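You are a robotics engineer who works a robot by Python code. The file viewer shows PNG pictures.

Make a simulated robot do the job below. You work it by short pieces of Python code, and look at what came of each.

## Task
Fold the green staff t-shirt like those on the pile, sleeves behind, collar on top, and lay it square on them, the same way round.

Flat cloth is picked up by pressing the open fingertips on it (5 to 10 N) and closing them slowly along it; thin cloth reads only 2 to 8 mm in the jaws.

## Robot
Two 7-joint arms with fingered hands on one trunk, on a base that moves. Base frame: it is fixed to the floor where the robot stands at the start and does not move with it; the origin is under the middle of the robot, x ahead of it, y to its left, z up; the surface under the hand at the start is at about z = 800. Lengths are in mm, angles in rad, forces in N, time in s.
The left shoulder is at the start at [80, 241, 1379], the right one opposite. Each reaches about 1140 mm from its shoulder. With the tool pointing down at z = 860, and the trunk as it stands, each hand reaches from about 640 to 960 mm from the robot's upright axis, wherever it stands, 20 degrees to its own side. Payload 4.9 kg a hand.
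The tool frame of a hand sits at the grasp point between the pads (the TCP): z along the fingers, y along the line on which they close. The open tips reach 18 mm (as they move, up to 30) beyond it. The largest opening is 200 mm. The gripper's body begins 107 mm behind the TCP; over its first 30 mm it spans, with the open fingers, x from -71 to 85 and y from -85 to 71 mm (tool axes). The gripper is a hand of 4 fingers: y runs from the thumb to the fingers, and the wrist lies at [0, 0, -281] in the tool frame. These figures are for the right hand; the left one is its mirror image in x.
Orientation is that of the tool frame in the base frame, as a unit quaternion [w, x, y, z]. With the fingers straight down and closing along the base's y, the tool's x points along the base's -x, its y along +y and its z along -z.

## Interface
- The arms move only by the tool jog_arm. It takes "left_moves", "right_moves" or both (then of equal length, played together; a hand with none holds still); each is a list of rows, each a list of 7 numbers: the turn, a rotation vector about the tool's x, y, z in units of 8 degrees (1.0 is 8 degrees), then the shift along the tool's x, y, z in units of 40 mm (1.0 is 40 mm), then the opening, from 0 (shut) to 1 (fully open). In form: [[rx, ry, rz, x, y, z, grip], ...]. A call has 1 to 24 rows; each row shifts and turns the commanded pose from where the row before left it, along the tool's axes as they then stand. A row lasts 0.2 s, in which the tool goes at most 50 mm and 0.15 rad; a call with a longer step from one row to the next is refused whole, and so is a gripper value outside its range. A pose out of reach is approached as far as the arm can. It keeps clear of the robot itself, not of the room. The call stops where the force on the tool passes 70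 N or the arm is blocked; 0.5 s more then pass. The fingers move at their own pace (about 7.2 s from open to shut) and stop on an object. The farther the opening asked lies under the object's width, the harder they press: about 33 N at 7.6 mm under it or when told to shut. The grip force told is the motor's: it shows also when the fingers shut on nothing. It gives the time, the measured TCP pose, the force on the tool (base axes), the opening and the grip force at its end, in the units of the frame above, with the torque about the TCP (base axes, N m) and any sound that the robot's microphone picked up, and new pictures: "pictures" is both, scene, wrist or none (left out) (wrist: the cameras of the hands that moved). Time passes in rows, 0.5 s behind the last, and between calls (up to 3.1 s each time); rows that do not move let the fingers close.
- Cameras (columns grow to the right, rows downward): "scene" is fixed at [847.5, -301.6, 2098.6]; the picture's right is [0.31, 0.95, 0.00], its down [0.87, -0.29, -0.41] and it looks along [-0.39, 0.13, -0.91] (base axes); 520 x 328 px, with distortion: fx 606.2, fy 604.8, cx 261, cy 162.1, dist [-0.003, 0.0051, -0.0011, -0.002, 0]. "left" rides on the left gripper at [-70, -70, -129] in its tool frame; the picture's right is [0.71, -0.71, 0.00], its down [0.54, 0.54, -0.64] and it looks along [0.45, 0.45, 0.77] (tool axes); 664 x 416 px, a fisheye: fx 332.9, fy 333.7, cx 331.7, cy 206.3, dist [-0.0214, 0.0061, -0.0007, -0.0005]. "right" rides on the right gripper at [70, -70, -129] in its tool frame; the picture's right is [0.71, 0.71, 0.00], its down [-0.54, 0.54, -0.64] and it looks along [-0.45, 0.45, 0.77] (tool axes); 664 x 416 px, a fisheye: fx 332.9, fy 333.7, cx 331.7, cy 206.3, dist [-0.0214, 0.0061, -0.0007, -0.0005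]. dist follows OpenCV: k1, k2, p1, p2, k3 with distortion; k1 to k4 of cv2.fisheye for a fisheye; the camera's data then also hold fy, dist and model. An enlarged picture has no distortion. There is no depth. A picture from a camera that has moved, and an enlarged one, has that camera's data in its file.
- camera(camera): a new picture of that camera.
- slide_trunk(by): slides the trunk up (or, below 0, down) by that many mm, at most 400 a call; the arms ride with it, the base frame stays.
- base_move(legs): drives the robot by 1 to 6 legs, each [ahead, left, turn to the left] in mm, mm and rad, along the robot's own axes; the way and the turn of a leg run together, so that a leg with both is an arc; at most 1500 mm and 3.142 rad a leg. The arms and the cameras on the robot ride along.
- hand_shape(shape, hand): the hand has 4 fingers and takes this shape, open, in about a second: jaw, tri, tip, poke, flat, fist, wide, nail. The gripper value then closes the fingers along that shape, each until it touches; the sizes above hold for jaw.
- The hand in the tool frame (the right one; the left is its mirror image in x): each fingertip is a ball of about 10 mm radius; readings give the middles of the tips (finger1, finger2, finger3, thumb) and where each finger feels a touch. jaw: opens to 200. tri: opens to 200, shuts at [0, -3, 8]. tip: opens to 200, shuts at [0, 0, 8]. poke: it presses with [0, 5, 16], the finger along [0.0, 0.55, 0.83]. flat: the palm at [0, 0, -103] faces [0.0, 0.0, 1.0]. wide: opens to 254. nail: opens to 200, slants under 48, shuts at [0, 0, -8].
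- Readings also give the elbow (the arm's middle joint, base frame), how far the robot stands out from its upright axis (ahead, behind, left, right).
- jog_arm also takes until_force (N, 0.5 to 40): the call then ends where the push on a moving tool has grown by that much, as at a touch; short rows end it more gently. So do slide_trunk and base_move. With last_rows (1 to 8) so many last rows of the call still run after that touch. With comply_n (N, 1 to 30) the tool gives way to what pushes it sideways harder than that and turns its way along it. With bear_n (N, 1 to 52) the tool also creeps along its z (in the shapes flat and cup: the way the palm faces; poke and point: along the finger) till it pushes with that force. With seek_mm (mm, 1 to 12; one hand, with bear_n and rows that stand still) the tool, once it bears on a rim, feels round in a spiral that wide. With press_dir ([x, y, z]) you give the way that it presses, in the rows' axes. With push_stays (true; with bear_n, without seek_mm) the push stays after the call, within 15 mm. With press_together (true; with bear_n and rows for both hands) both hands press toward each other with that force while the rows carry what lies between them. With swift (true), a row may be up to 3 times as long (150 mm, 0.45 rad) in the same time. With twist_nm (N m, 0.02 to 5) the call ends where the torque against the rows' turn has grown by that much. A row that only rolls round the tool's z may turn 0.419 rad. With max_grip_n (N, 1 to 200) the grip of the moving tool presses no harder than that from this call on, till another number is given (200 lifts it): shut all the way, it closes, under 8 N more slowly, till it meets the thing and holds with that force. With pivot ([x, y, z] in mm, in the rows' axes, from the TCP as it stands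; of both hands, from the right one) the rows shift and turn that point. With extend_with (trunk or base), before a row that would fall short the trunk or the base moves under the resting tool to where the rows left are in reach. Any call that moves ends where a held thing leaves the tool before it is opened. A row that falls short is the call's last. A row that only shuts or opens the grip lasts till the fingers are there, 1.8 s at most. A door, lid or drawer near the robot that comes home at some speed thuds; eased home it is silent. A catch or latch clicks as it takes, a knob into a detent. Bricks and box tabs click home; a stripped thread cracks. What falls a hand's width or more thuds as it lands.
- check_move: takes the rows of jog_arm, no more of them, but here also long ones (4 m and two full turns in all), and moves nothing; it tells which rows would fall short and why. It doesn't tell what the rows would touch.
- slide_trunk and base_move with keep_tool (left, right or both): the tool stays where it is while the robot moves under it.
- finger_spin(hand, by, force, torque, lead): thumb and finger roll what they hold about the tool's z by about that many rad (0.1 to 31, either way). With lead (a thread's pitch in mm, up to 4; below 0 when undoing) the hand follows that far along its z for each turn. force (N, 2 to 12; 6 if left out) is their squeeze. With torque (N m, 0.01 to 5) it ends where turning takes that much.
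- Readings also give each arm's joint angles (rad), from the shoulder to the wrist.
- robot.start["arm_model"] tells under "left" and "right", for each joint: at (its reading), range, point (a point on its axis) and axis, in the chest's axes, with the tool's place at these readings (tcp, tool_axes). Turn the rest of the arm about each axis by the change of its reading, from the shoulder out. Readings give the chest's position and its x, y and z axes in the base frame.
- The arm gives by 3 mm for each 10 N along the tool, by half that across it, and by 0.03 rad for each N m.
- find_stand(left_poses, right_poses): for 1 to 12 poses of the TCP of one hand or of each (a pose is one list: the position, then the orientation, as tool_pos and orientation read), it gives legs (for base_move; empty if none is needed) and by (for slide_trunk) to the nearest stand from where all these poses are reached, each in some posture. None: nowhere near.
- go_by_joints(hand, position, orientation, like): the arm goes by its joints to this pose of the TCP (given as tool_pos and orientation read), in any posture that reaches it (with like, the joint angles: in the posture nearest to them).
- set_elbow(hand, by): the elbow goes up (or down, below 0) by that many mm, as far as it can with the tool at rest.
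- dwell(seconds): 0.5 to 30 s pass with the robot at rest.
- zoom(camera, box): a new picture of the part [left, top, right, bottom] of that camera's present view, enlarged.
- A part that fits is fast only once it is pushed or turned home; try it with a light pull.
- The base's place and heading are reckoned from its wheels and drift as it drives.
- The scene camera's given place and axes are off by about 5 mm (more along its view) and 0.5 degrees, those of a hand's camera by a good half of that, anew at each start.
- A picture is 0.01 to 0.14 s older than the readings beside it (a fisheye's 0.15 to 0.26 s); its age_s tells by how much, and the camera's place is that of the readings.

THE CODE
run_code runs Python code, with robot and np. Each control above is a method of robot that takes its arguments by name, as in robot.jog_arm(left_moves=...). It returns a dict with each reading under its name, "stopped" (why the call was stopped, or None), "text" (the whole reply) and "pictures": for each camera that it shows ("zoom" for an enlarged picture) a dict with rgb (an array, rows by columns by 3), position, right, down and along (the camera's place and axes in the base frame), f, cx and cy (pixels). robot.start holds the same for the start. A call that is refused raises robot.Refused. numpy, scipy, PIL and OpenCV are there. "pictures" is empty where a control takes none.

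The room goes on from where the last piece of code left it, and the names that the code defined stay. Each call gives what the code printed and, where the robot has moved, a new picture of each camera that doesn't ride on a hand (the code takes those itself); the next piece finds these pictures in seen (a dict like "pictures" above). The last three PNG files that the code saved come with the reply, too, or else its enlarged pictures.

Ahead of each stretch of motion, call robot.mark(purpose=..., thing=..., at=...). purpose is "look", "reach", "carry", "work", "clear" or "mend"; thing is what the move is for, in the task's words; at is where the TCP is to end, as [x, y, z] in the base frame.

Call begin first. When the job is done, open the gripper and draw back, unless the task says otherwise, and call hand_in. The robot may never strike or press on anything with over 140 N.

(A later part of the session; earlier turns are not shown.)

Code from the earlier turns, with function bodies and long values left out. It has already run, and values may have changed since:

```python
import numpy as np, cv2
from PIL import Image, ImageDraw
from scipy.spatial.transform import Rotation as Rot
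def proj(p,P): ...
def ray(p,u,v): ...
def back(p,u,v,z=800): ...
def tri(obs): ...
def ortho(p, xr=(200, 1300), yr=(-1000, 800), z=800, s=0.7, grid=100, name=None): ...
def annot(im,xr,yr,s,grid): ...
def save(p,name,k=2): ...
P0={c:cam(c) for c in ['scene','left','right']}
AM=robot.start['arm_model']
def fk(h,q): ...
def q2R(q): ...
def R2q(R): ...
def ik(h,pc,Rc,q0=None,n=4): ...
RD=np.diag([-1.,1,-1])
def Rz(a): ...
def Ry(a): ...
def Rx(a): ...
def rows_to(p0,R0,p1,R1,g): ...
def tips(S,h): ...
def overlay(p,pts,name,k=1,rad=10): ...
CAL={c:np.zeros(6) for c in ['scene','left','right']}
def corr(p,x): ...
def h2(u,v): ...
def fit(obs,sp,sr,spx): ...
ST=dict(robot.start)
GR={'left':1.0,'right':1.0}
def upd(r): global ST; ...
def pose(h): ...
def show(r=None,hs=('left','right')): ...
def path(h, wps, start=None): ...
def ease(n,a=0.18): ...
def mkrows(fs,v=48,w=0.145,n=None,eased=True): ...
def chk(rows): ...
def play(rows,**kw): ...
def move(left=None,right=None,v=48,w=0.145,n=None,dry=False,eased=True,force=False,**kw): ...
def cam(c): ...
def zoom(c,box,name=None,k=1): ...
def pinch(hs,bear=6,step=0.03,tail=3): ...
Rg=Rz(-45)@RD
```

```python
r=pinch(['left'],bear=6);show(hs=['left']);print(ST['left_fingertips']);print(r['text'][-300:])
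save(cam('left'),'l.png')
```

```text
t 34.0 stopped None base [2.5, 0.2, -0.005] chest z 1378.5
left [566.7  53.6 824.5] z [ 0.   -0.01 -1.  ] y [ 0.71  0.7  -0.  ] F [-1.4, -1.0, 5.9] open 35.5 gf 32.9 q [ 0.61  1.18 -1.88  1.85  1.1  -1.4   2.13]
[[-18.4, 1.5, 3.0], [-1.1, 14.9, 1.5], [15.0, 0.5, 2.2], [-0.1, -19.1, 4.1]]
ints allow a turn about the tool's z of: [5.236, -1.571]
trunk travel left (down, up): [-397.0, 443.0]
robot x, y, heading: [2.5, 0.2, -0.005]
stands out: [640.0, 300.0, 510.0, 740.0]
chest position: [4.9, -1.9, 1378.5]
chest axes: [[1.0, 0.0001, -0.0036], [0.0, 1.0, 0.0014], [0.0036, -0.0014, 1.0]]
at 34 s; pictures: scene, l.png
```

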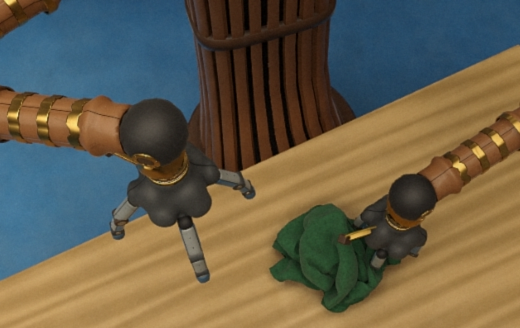

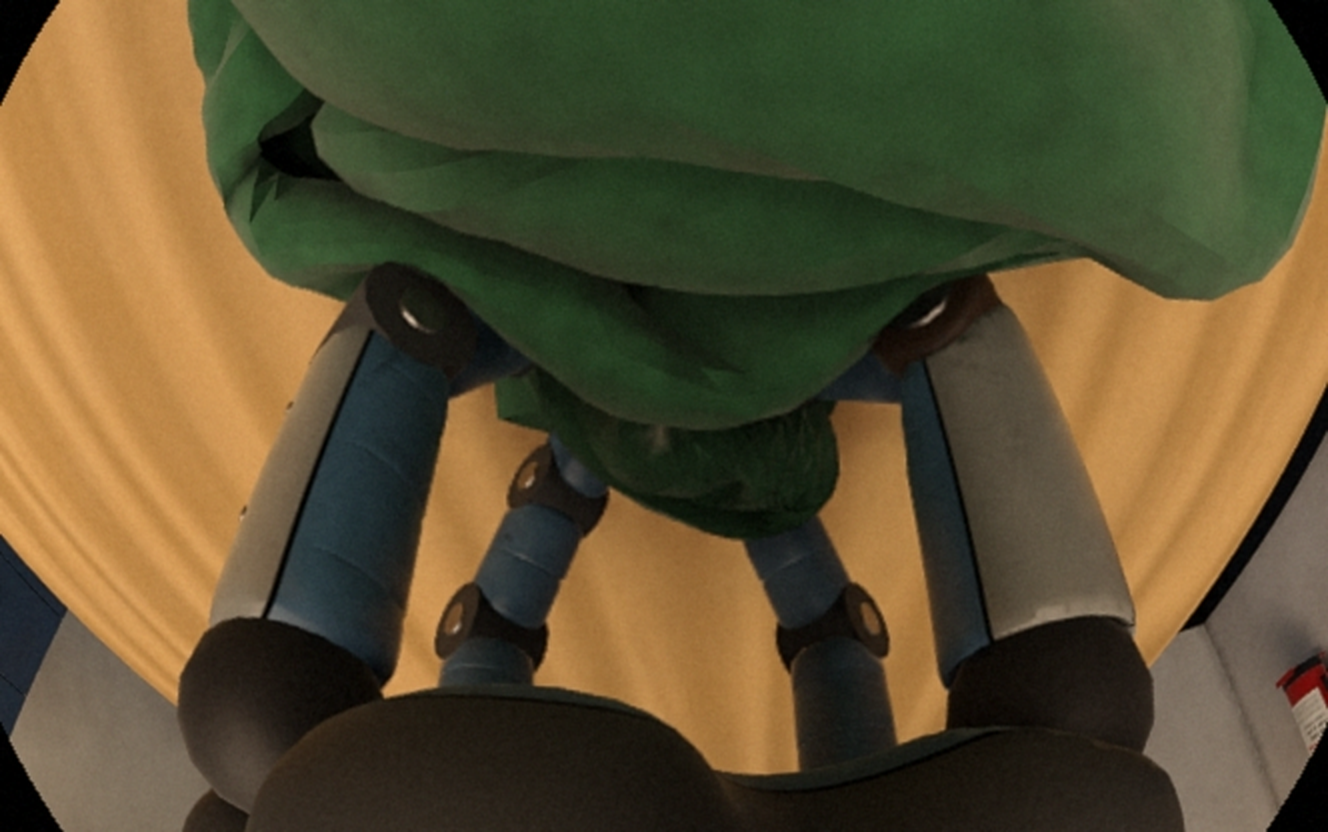

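```python
robot.mark(purpose='carry',thing='green staff t-shirt (lift it to hang out)',at=[600,70,1150])
move(left=[((570,65,900),Rg,0),((600,70,1150),Rg,0)],v=28);show()
save(cam('left'),'l.png');save(cam('right'),'r.png')
```

```text
t 37.5 stopped None base [2.5, 0.2, -0.005] chest z 1377.7
left [ 600.2   69.3 1148.3] z [-0.    0.01 -1.  ] y [0.71 0.71 0.01] F [-0.7, -0.2, -2.1] open 35.1 gf 33.6 q [ 0.6   1.54 -1.42  1.97  1.59 -1.73  2.15]
right [ 489.4 -326.6 1164.9] z [-0.  0. -1.] y [0. 1. 0.] F [-2.4, -1.9, -1.7] open 199.8 gf 0.1 q [ 1.28  1.57 -1.38  2.33  1.7  -1.71 -0.52]
at 38 s; pictures: scene, l.png, r.png
```

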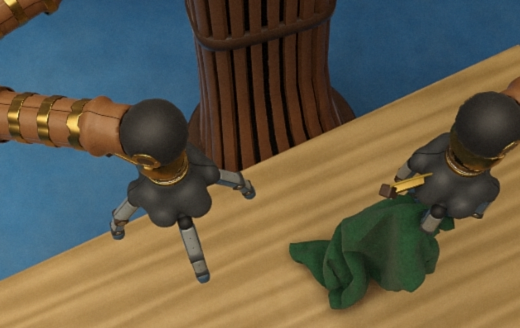

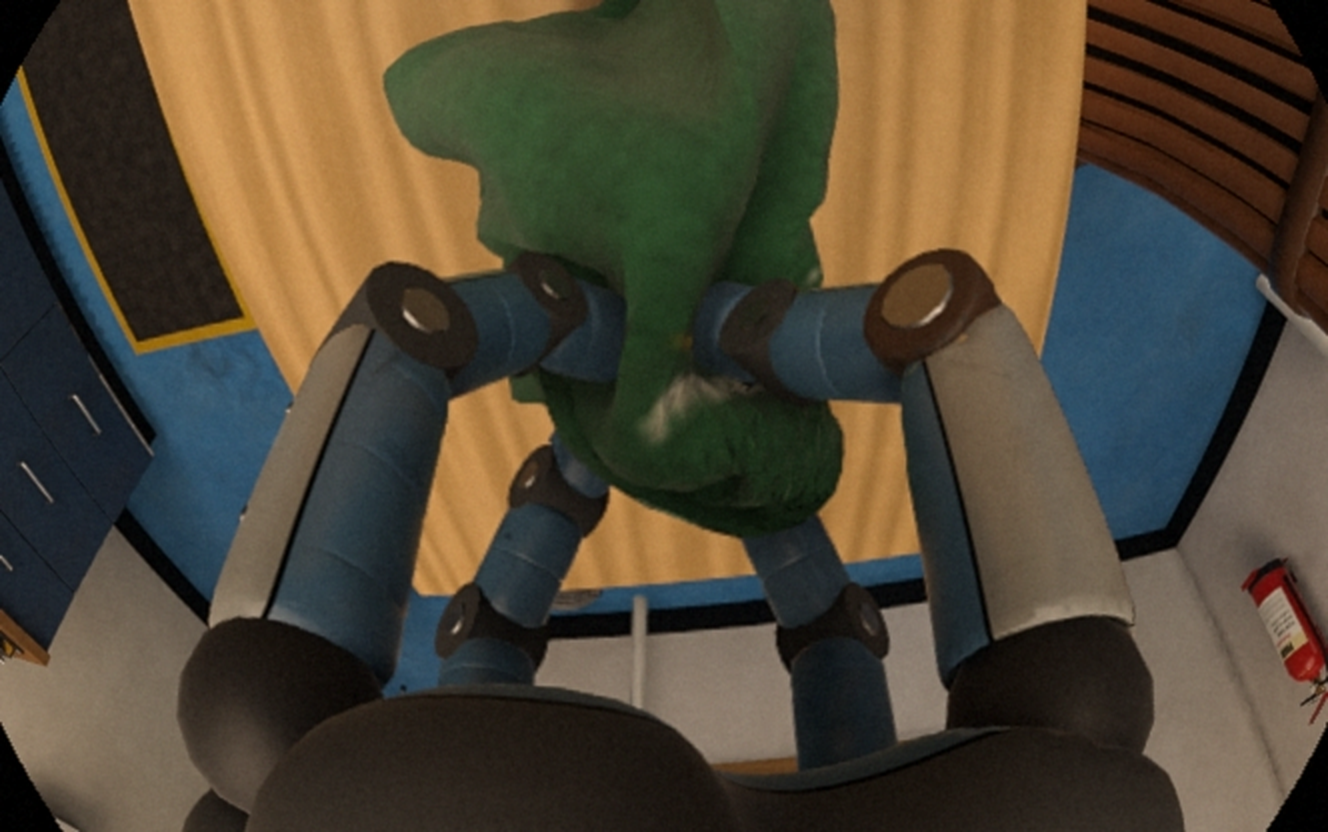

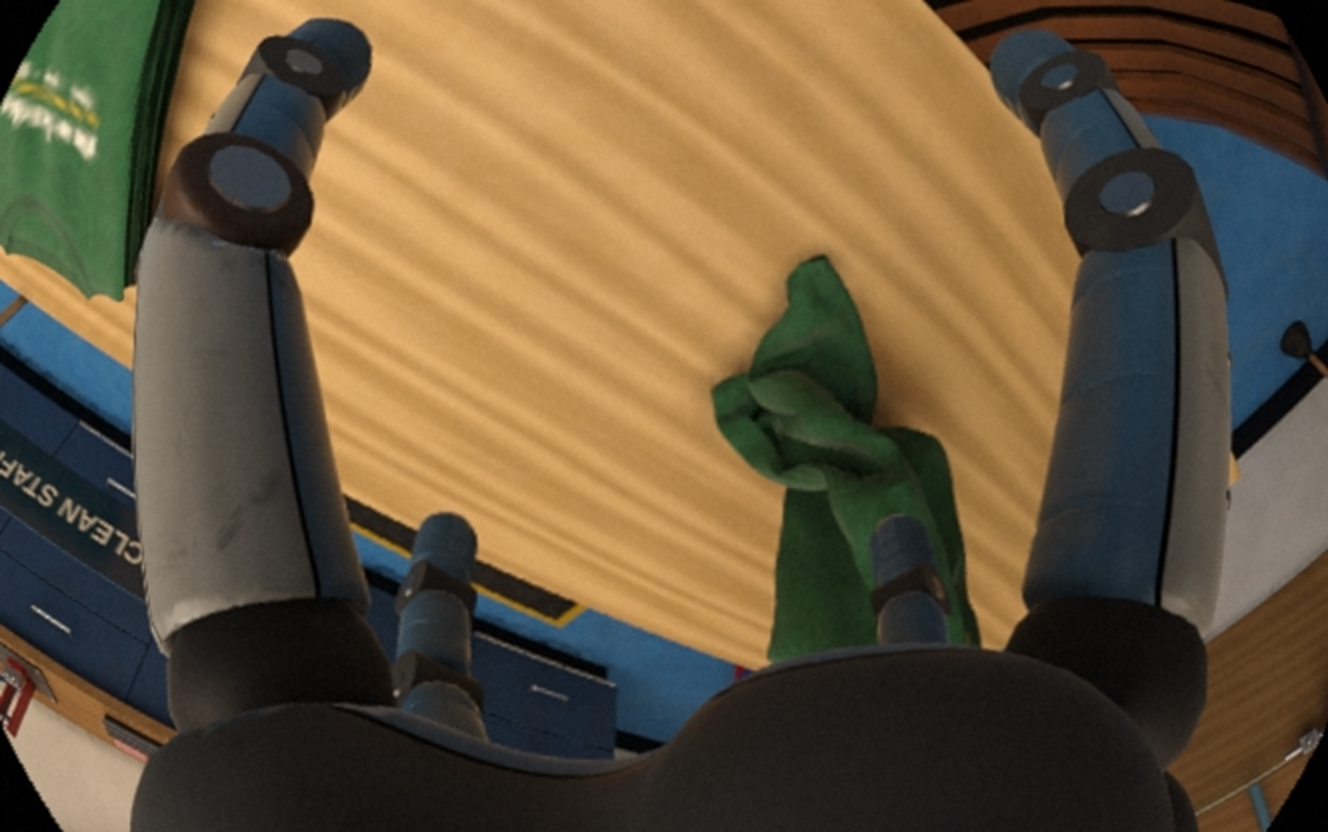

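```python
def frame(z,y):
    z=np.array(z,float);z/=np.linalg.norm(z);y=np.array(y,float);y=y-z*(y@z);y/=np.linalg.norm(y);return np.array([np.cross(y,z),y,z]).T
def rollz(R,a): return R@Rz(a)
def ikw(h,p,R,q0=None,n=1,dz=0):
    C=np.array(ST['chest axes']).T;c=np.array(ST['chest position'])+[0,0,dz]
    e,q=ik(h,C.T@(np.array(p)-c),C.T@R,ST[h+'_joint angles'] if q0 is None else q0,n)
    rg=np.array(AM[h]['range']);return round(e,3),q.round(2),round(float(np.minimum(q-rg[:,0],rg[:,1]-q).min()),2)
pL,RL=pose('left')
for tilt in (0,30,50):
    R=Rot.from_rotvec(np.radians(tilt)*np.array([-0.5,-0.87,0])).as_matrix()@RL
    print(tilt,R[:,2].round(2),ikw('left',(680,100,1560),R));move(left=[((680,100,1560),R,0)],dry=True)
for zz in [(0.55,0.8,-0.1),(0.55,0.8,-0.4)]:
  for roll in range(0,360,45):
    R=rollz(frame(zz,(0,0,1)),roll)
    camd=R@np.array([-.45,.45,.77])
    print(zz,roll,camd.round(2),ikw('right',(480,-230,1280),R),round(np.degrees(Rot.from_matrix(pose('right')[1].T@R).magnitude())))
w=zoom('right',[0,0,664,416],'z1.png');print(w['f'],w['cx'],w['cy'],w['rgb'].shape)
w=zoom('right',[200,0,464,120],'z2.png');print(w['f'],w['cx'],w['cy'],w['rgb'].shape)
```

```text
0 [-0.    0.01 -1.  ] (np.float64(0.262), array([ 0.5 ,  2.12, -1.23,  1.24,  2.03, -1.97,  1.73]), 0.04)
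rows 11 left hand would fall short: row 11 (row 11: joint 2, 6 at its end (1 is at the shoulder); short by 10.0 mm and 0.0 rad; the last pose is in reach with the trunk moved by 50.0 mm; with extend_with the robot looks for a place from which the rows are in reach)
30 [ 0.43 -0.24 -0.87] (np.float64(0.0), array([ 0.66,  1.91, -0.88,  1.65,  1.7 , -1.77,  1.91]), 0.23)
rows 11 ok
50 [ 0.67 -0.37 -0.64] (np.float64(0.0), array([ 0.78,  1.76, -0.8 ,  1.95,  1.47, -1.55,  2.01]), 0.41)
rows 11 ok
(0.55, 0.8, -0.1) 0 [0.83 0.41 0.37] (np.float64(0.056), array([ 1.57,  0.3 , -0.91,  2.53,  1.71, -1.48, -0.45]), 0.04) 90
(0.55, 0.8, -0.1) 45 [ 0.96  0.27 -0.08] (np.float64(0.056), array([ 1.65,  0.34, -1.  ,  2.53,  1.72, -1.44,  0.33]), 0.04) 110
(0.55, 0.8, -0.1) 90 [ 0.78  0.34 -0.53] (np.float64(0.056), array([ 1.5 ,  0.28, -0.83,  2.53,  1.7 , -1.52,  1.13]), 0.04) 139
(0.55, 0.8, -0.1) 135 [ 0.4   0.58 -0.71] (np.float64(0.055), array([ 1.68,  0.36, -1.04,  2.53,  1.73, -1.42,  1.9 ]), 0.04) 172
(0.55, 0.8, -0.1) 180 [ 0.04  0.85 -0.53] (np.float64(0.055), array([ 1.83,  1.79, -1.9 ,  2.53,  0.57,  0.39, -2.36]), 0.04) 155
(0.55, 0.8, -0.1) 225 [-0.09  0.99 -0.08] (np.float64(0.056), array([ 1.53,  0.29, -0.87,  2.53,  1.71, -1.5 , -2.8 ]), 0.04) 123
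(0.55, 0.8, -0.1) 270 [0.09 0.92 0.37] (np.float64(0.056), array([ 1.33,  0.24, -0.64,  2.53,  1.69, -1.58, -2.01]), 0.04) 98
(0.55, 0.8, -0.1) 315 [0.47 0.68 0.55] (np.float64(0.056), array([ 1.59,  0.31, -0.93,  2.53,  1.71, -1.48, -1.23]), 0.04) 85
(0.55, 0.8, -0.4) 0 [0.87 0.47 0.12] (np.float64(0.122), array([ 1.26,  0.52, -0.64,  2.53,  1.65, -1.68, -0.2 ]), 0.04) 75
(0.55, 0.8, -0.4) 45 [ 0.93  0.23 -0.29] (np.float64(0.122), array([ 1.34,  0.56, -0.74,  2.53,  1.67, -1.61,  0.58]), 0.04) 101
(0.55, 0.8, -0.4) 90 [ 0.68  0.19 -0.71] (np.float64(0.122), array([ 1.48,  0.64, -0.9 ,  2.53,  1.69, -1.49,  1.35]), 0.04) 134
(0.55, 0.8, -0.4) 135 [ 0.27  0.39 -0.88] (np.float64(0.122), array([ 1.58,  0.74, -1.03,  2.53,  1.72, -1.37,  2.12]), 0.04) 171
(0.55, 0.8, -0.4) 180 [-0.06  0.7  -0.71] (np.float64(0.122), array([ 1.81,  2.  , -1.74,  2.53,  0.21,  0.32, -1.78]), 0.04) 152
(0.55, 0.8, -0.4) 225 [-0.12  0.95 -0.29] (np.float64(0.122), array([ 1.21,  0.51, -0.59,  2.53,  1.65, -1.71, -2.56]), 0.04) 116
(0.55, 0.8, -0.4) 270 [0.13 0.98 0.12] (np.float64(0.122), array([ 1.14,  0.49, -0.51,  2.53,  1.64, -1.75, -1.77]), 0.04) 85
(0.55, 0.8, -0.4) 315 [0.54 0.79 0.3 ] (np.float64(0.123), array([ 1.27,  0.53, -0.66,  2.53,  1.66, -1.67, -0.99]), 0.04) 68
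154.8 331.8 331.8 (664, 664, 3)
671.0 331.1 679.6 (664, 664, 3)
at 39 s; pictures: scene, z1.png, z2.png
```

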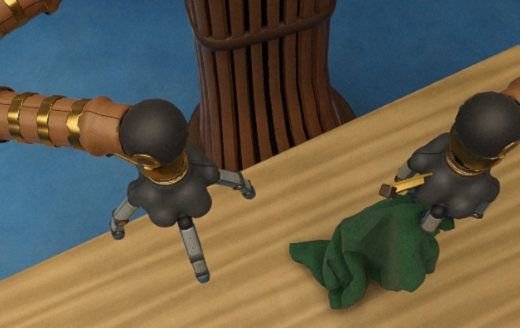

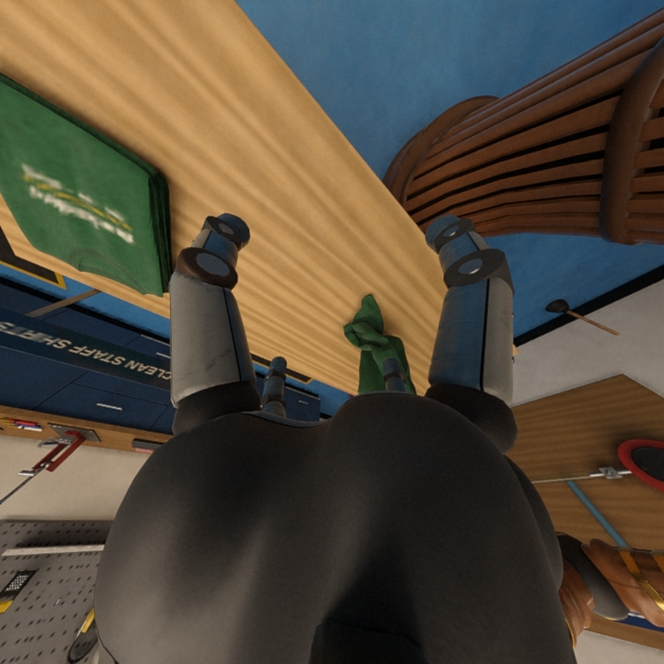

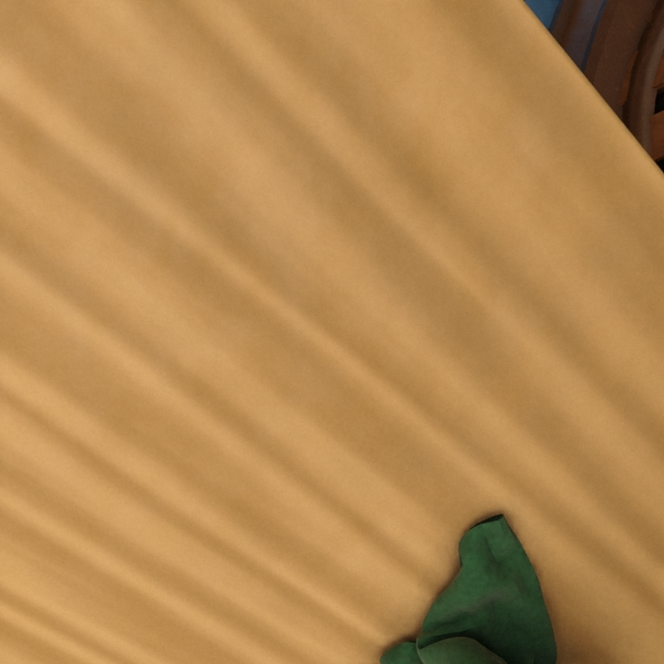

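```python
def tiltto(R,z):
    z=np.array(z,float);z/=np.linalg.norm(z);ax=np.cross(R[:,2],z);an=np.arctan2(np.linalg.norm(ax),R[:,2]@z)
    return Rot.from_rotvec(ax/(np.linalg.norm(ax)+1e-12)*an).as_matrix()@R
RL1=tiltto(RL,(0.45,-0.35,-0.82))
RR1=tiltto(pose('right')[1],(0.42,0.8,-0.42))
print(ikw('left',(660,50,1560),RL1),ikw('right',(560,-290,1270),RR1))
robot.mark(purpose='carry',thing='green staff t-shirt (lift it to hang out)',at=[660,50,1560])
move(left=[((660,50,1560),RL1,0)],right=[((560,-290,1270),RR1,1)],v=35);show()
zoom('right',[0,0,664,416],'z1.png',1.5);zoom('left',[0,0,664,416],'z2.png',1.5);
```

```text
(np.float64(0.0), array([ 0.61,  1.85, -0.83,  1.73,  1.66, -1.72,  2.02]), 0.29) (np.float64(0.0), array([ 1.53,  0.94, -1.1 ,  2.23,  1.87, -1.3 , -0.99]), 0.34)
t 42.8 stopped None base [2.5, 0.2, -0.005] chest z 1378.7
left [ 659.6   52.  1559.3] z [ 0.45 -0.35 -0.82] y [0.69 0.72 0.07] F [-1.4, 0.9, -4.2] open 35.1 gf 33.0 q [ 0.64  1.86 -0.83  1.75  1.69 -1.7   2.03]
right [ 558.5 -288.5 1271.1] z [ 0.42  0.8  -0.42] y [-0.24  0.55  0.8 ] F [-2.5, -1.0, 2.9] open 199.8 gf 0.0 q [ 1.55  0.96 -1.12  2.25  1.88 -1.27 -0.99]
at 44 s; pictures: scene, z1.png, z2.png
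```

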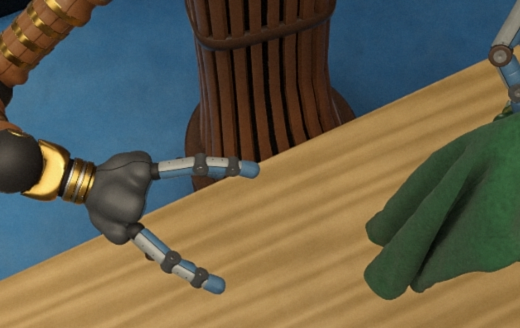

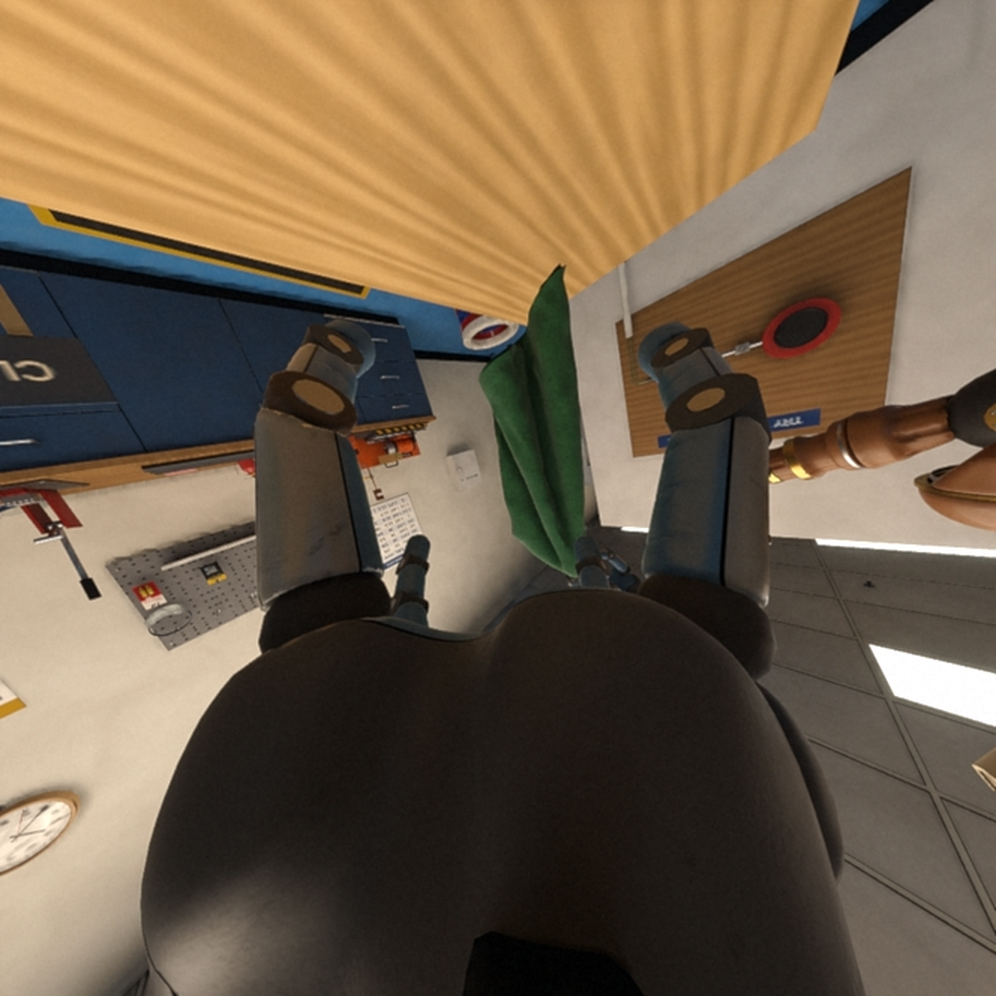

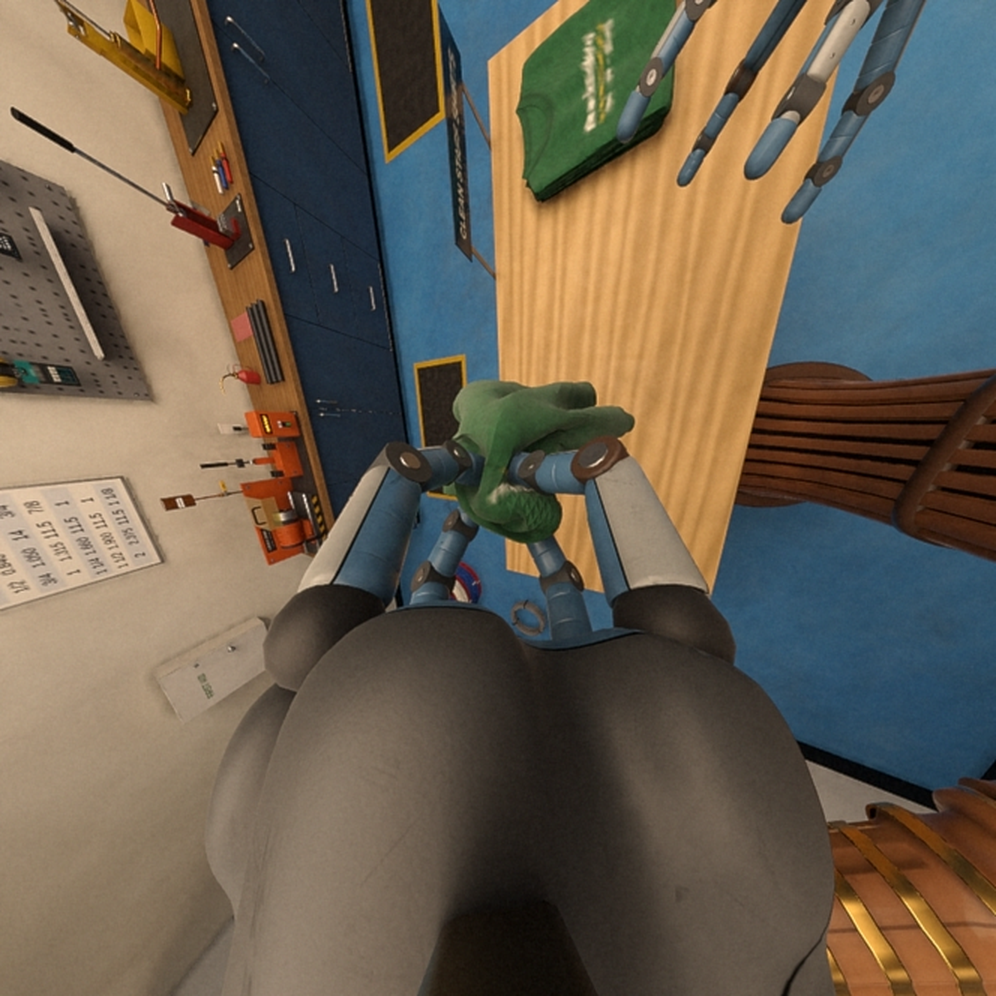

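```python
def virt(p,target,fov=40,W=700,H=1000,up=(0,0,1),name=None):
    o=np.array(p['position']);al=np.array(target,float)-o;al/=np.linalg.norm(al)
    rt=np.cross(al,up);rt/=np.linalg.norm(rt);dn=np.cross(al,rt);f=H/2/np.tan(np.radians(fov/2))
    U,V=np.meshgrid(np.arange(W)-W/2,np.arange(H)-H/2)
    D=al*f+U[...,None]*rt+V[...,None]*dn
    uv=proj(p,o+D).astype(np.float32)
    im=cv2.remap(p['rgb'],uv[...,0],uv[...,1],cv2.INTER_CUBIC)
    q=dict(rgb=im,position=o,right=rt,down=dn,along=al,f=f,cx=W/2,cy=H/2)
    if name: Image.fromarray(bright(im)).save(name)
    return q
def bright(im,g=0.7): return (255*(im/255.)**g).astype(np.uint8)
def zoomat(c,pts,pad=8):
    p=cam(c);uv=proj(p,np.array(pts,float));H,W=p['rgb'].shape[:2]
    lo=np.clip(uv.min(0)-pad,0,[W-20,H-20]);hi=np.clip(uv.max(0)+pad,20,[W,H])
    return zoom(c,[lo[0],lo[1],hi[0],hi[1]])
zz=zoomat('right',[(660,50,1580),(560,50,850),(760,50,900)])
V1=virt(zz,(660,50,1220),fov=85,name='v1.png')
S1=zoom('scene',[350,90,520,320],'z2.png',2)
L2=zoom('left',[270,90,440,230],'z3.png',1.3)
```

```text
at 44 s; pictures: v1.png, z2.png, z3.png
```

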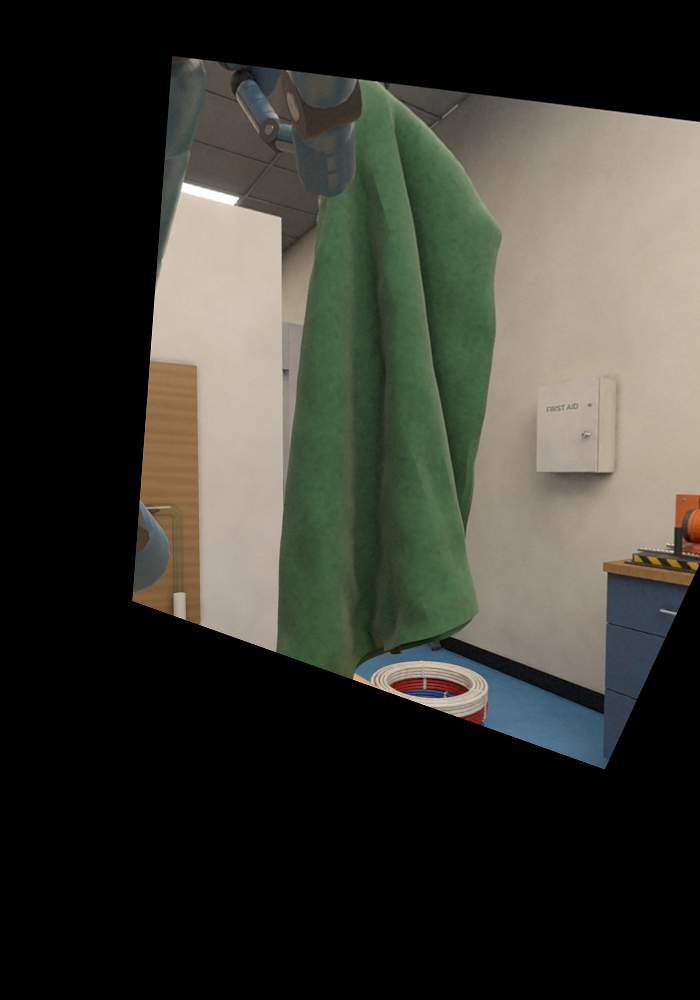

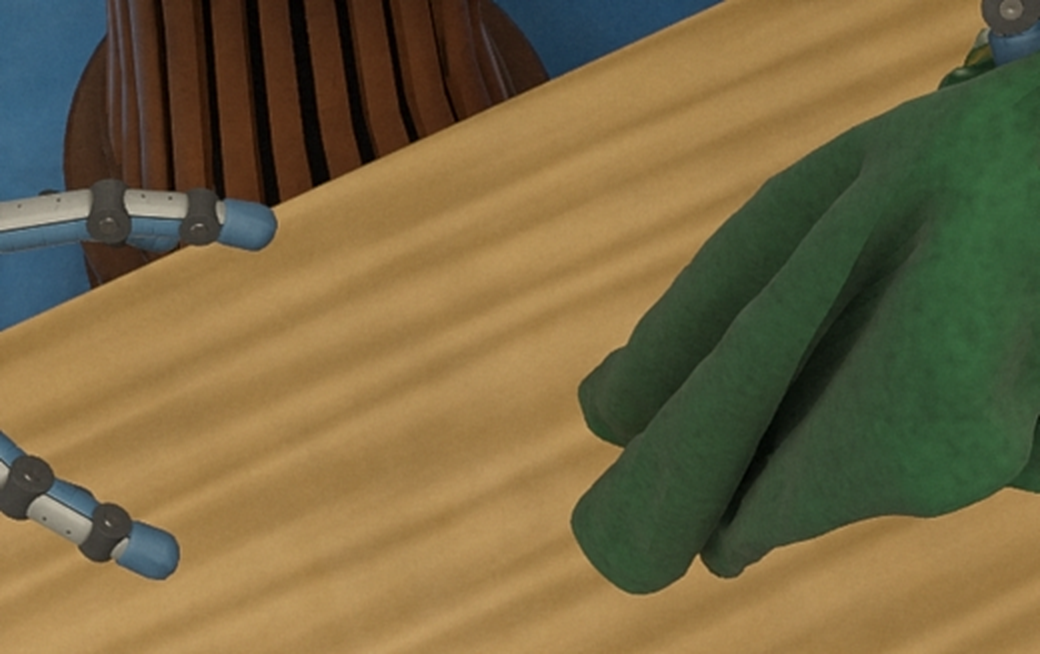

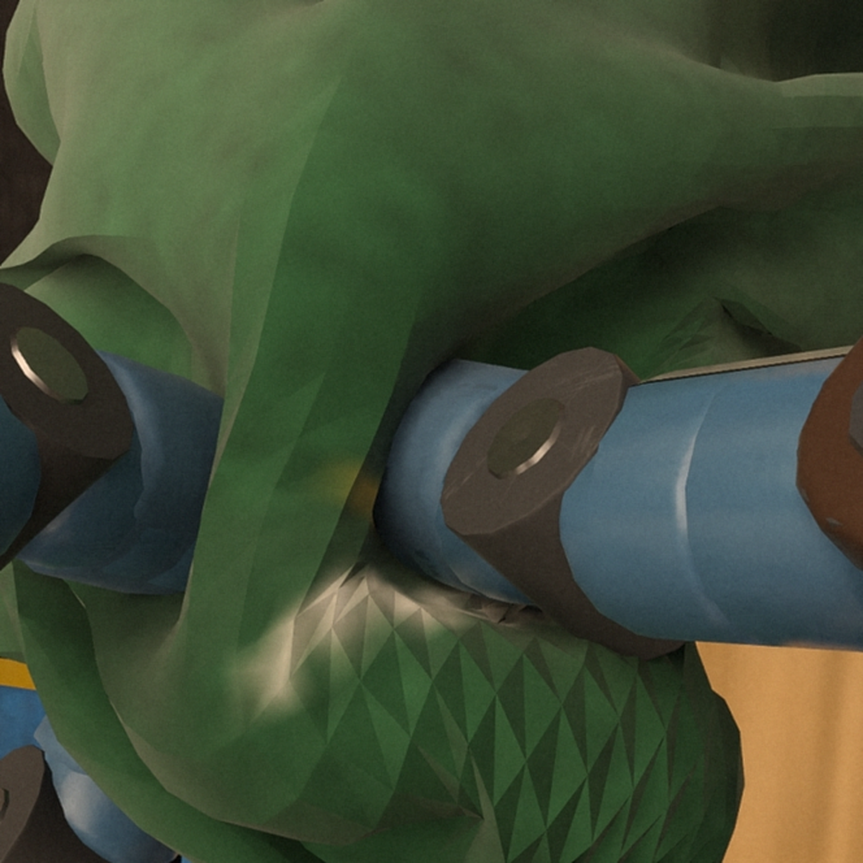

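```python
def tiles(c):
    boxes=[[0,0,664,416],[0,0,300,300],[364,0,664,300],[150,0,514,60],[0,0,160,170],[504,0,664,170]]
    for y in (0,130):
        for x in (90,250,410): boxes.append([x,y,x+170,y+170])
    boxes+= [[200,0,464,30],[70,0,300,30],[364,0,594,30]]
    if c=='scene':
        boxes=[[0,0,520,328]]+[[x,y,x+200,y+126] for x in (0,160,320) for y in (0,101,202)]
    T=[zoom(c,b) for b in boxes];T.sort(key=lambda p:p['f']);return T
def sample(T,P):
    out=np.zeros(P.shape[:-1]+(3,),np.uint8)
    for p in T:
        uv=proj(p,P).astype(np.float32);H,W=p['rgb'].shape[:2]
        m=(uv[...,0]>1)&(uv[...,0]<W-2)&(uv[...,1]>1)&(uv[...,1]<H-2)
        if m.any():
            im=cv2.remap(p['rgb'],uv[...,0],uv[...,1],cv2.INTER_CUBIC);out[m]=im[m]
    return out
def virt(T,target,fov=40,W=700,H=1000,up=(0,0,1),name=None,g=0.7):
    o=np.array(T[0]['position']);al=np.array(target,float)-o;al/=np.linalg.norm(al)
    rt=np.cross(al,up);rt/=np.linalg.norm(rt);dn=np.cross(al,rt);f=H/2/np.tan(np.radians(fov/2))
    U,V=np.meshgrid(np.arange(W)-W/2,np.arange(H)-H/2)
    im=sample(T,o+al*f+U[...,None]*rt+V[...,None]*dn)
    q=dict(rgb=bright(im,g),position=o,right=rt,down=dn,along=al,f=f,cx=W/2,cy=H/2)
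    if name: Image.fromarray(q['rgb']).save(name)
    return q
TR=tiles('right');TL=tiles('left')
V1=virt(TR,(660,50,1220),fov=85,name='v1.png')
V2=virt(TL,(660,50,1220),fov=60,W=900,H=900,up=(1,0,0),name='v2.png')
```

```text
at 44 s; pictures: v1.png, v2.png
```

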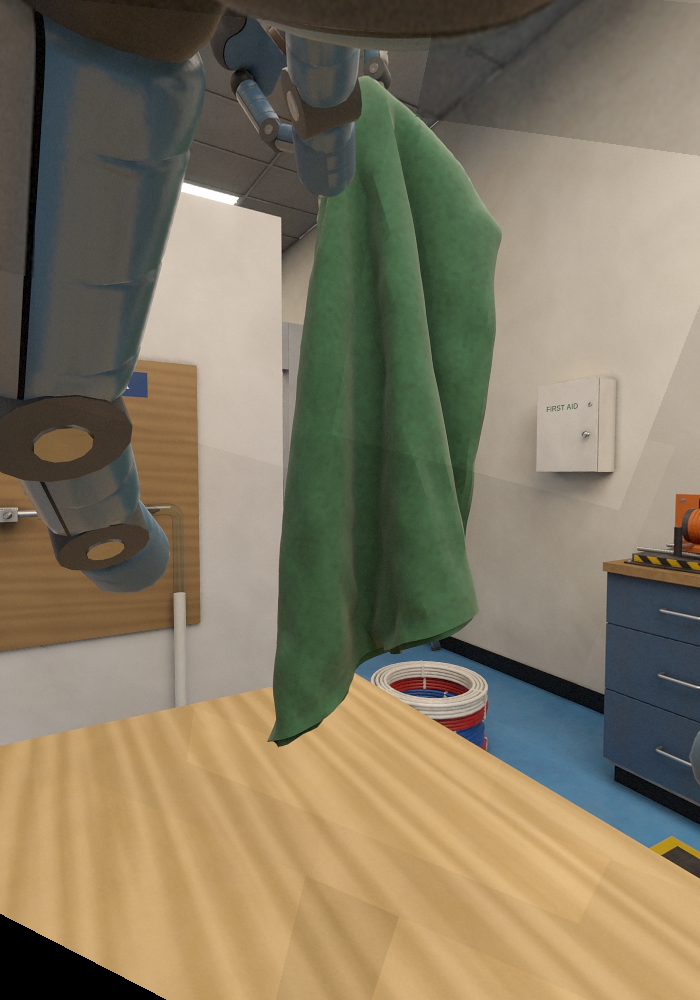

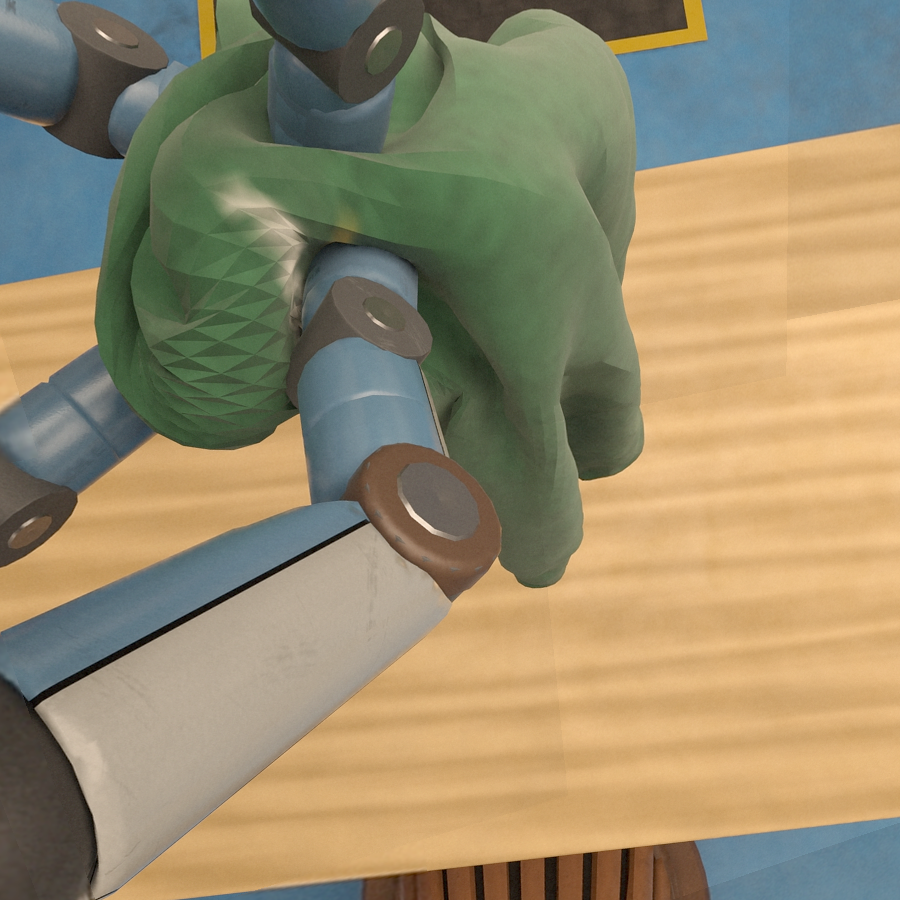

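```python
print('near hem corner',tri([(V1,272,740),(S1,590/2,410/2),(V2,540,583)]))
print('hem mid',tri([(V1,440,635),(S1,620/2,570/2)]))
print('far hem?',tri([(V1,470,530),(S1,725/2,570/2)]))
print('bump',tri([(V1,500,232),(S1,960/2,500/2),(V2,570,15)]))
ortho(TL[0],xr=(100,1300),yr=(-1200,900),s=0.6,name='o1.png');
# table edges
for nm,p,uv in [('farR',TL[0],(488/1.5,61/1.5)),('farL',TL[0],(507/1.5,571/1.5)),('near1',TL[0],(800/1.5,220/1.5)),('near2',TL[0],(716/1.5,595/1.5))]: print(nm,back(p,*uv).round())
print(back(corr(P0['left'],CAL['left']),365,320).round())
```

```text
near hem corner (array([ 576.78896284,  -11.11289716, 1032.03140143]), [np.float64(8.946724522358668), np.float64(13.37950025494806), np.float64(4.783764901740198)])
hem mid (array([ 697.50640484,  -57.50054618, 1116.56276506]), [np.float64(6.054712691242481), np.float64(6.054537084597962)])
far hem? (array([ 733.29319839,  -30.97451048, 1197.53901658]), [np.float64(2.37813137500579), np.float64(2.377967361079685)])
bump (array([ 772.18950932,  -14.08771555, 1457.62947146]), [np.float64(3.6903343195527936), np.float64(4.5633428279228205), np.float64(2.4430807891132273)])
farR [1178. -983.  800.]
farL [931. 708. 800.]
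near1 [ 339. -465.  800.]
near2 [190. 496. 800.]
[196. 585. 800.]
at 44 s; pictures: o1.png
```

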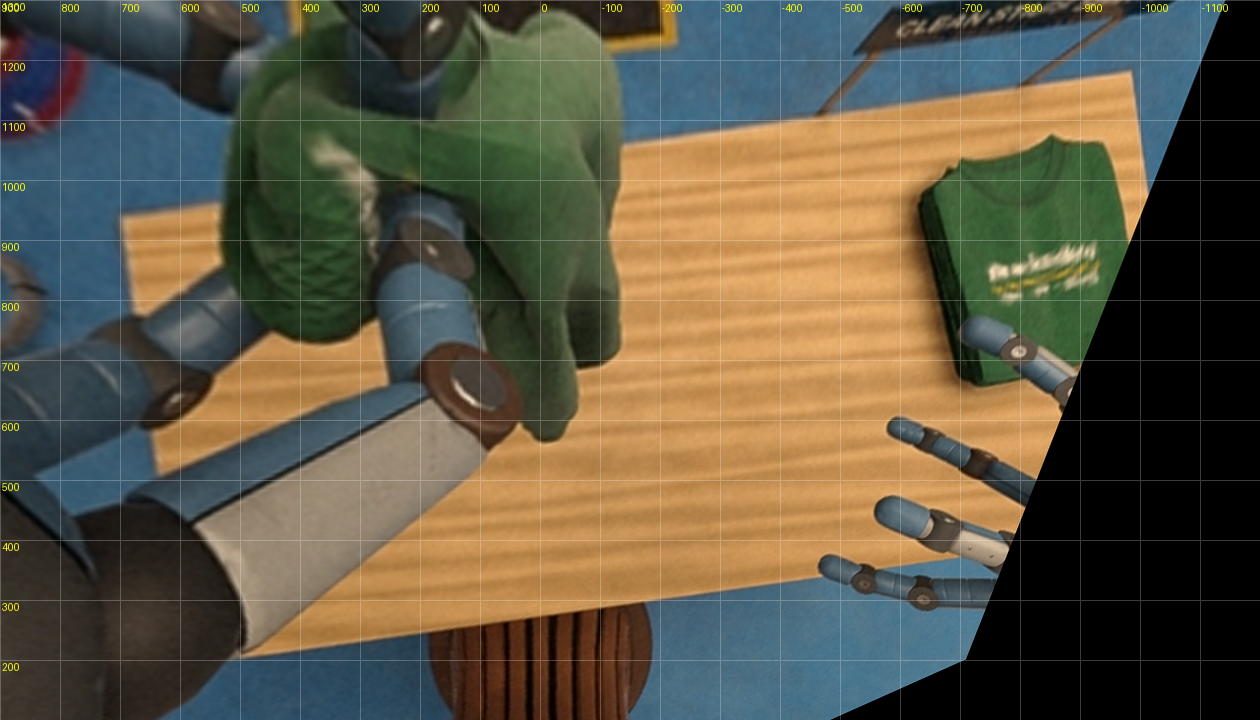

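```python
TA=8.3
U=np.array([np.cos(np.radians(TA)),np.sin(np.radians(TA)),0]);Vv=np.array([-U[1],U[0],0])
def W(u,v,z): return u*U+v*Vv+np.array([0,0,z])
def UV(p): p=np.array(p,float);return np.array([p@U,p@Vv,p[2]]).round(1)
def DN(yaw,tilt=None):
    R=Rz(TA+yaw)@RD
    return R if tilt is None else tiltto(R,W(tilt[0],tilt[1],-1))
Ra=DN(-45,(0.3,-0.2));Rb=DN(-45)
lw=[(W(635,330,1450),Ra,0),(W(635,430,1330),Ra,0),(W(635,250,1080),Rb,0),(W(635,0,930),Rb,0),(W(635,-230,865),Rb,0)]
rw=[(W(520,-600,1170),DN(0),1)]
for w in lw: print(ikw('left',w[0],w[1]))
move(left=lw,right=rw,dry=True)
```

```text
(np.float64(0.0), array([ 1.22,  1.62, -0.78,  1.87,  1.79, -1.97,  1.67]), 0.04)
(np.float64(0.0), array([ 1.42,  1.41, -0.91,  1.94,  1.64, -1.9 ,  1.42]), 0.11)
(np.float64(0.0), array([ 1.15,  1.45, -1.53,  2.04,  1.48, -1.66,  1.81]), 0.35)
(np.float64(0.0), array([ 0.65,  1.23, -1.67,  1.82,  1.22, -1.57,  2.12]), 0.44)
(np.float64(0.0), array([ 0.09,  1.11, -1.49,  1.31,  1.1 , -1.53,  2.14]), 0.48)
rows 39 ok
at 44 s; pictures: scene
```

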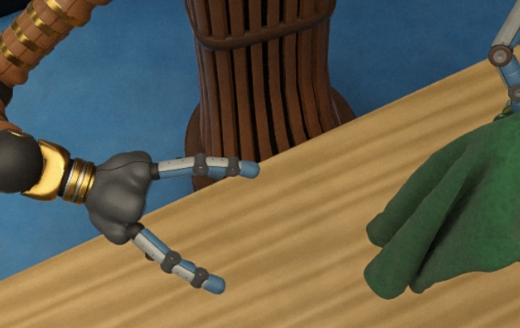

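```python
robot.mark(purpose='carry',thing='green staff t-shirt (lay it out face down)',at=[float(x) for x in W(635,-230,865).round()])
fr=path('right',rw);move(left=lw,right=lambda s:fr(min(1,s*2.2)));show()
def top(T,ur=(200,1100),vr=(-700,650),z=805,s=0.9,grid=100,name=None,g=0.8):
    Wd=int((vr[1]-vr[0])*s);H=int((ur[1]-ur[0])*s)
    vv=vr[1]-(np.arange(Wd)+.5)/s;uu=ur[1]-(np.arange(H)+.5)/s
    UU,VV=np.meshgrid(uu,vv,indexing='ij')
    im=bright(sample(T,UU[...,None]*U+VV[...,None]*Vv+np.array([0,0,z])),g)
    if name: Image.fromarray(annot(im,ur,vr,s,grid) if grid else im).save(name)
    return im
TR=tiles('right');TS=tiles('scene');TL=tiles('left')
top(TR,name='t1.png');top(TS,name='t2.png');top(TL,name='t3.png');
```

```text
t 54.3 stopped None base [2.5, 0.2, -0.005] chest z 1378.4
left [ 661.8 -137.5  865.2] z [ 0. -0. -1.] y [ 0.6  0.8 -0. ] F [-0.2, 1.5, -0.8] open 35.1 gf 32.6 q [ 0.11  1.22 -1.64  1.35  1.23 -1.42  2.21]
right [ 601.2 -519.4 1169.6] z [-0.  0. -1.] y [-0.14  0.99  0.  ] F [0.0, -1.8, -2.4] open 199.8 gf 0.2 q [ 1.36  1.59 -1.42  1.84  1.63 -1.71 -1.23]
at 55 s; pictures: scene, t1.png, t2.png, t3.png
```

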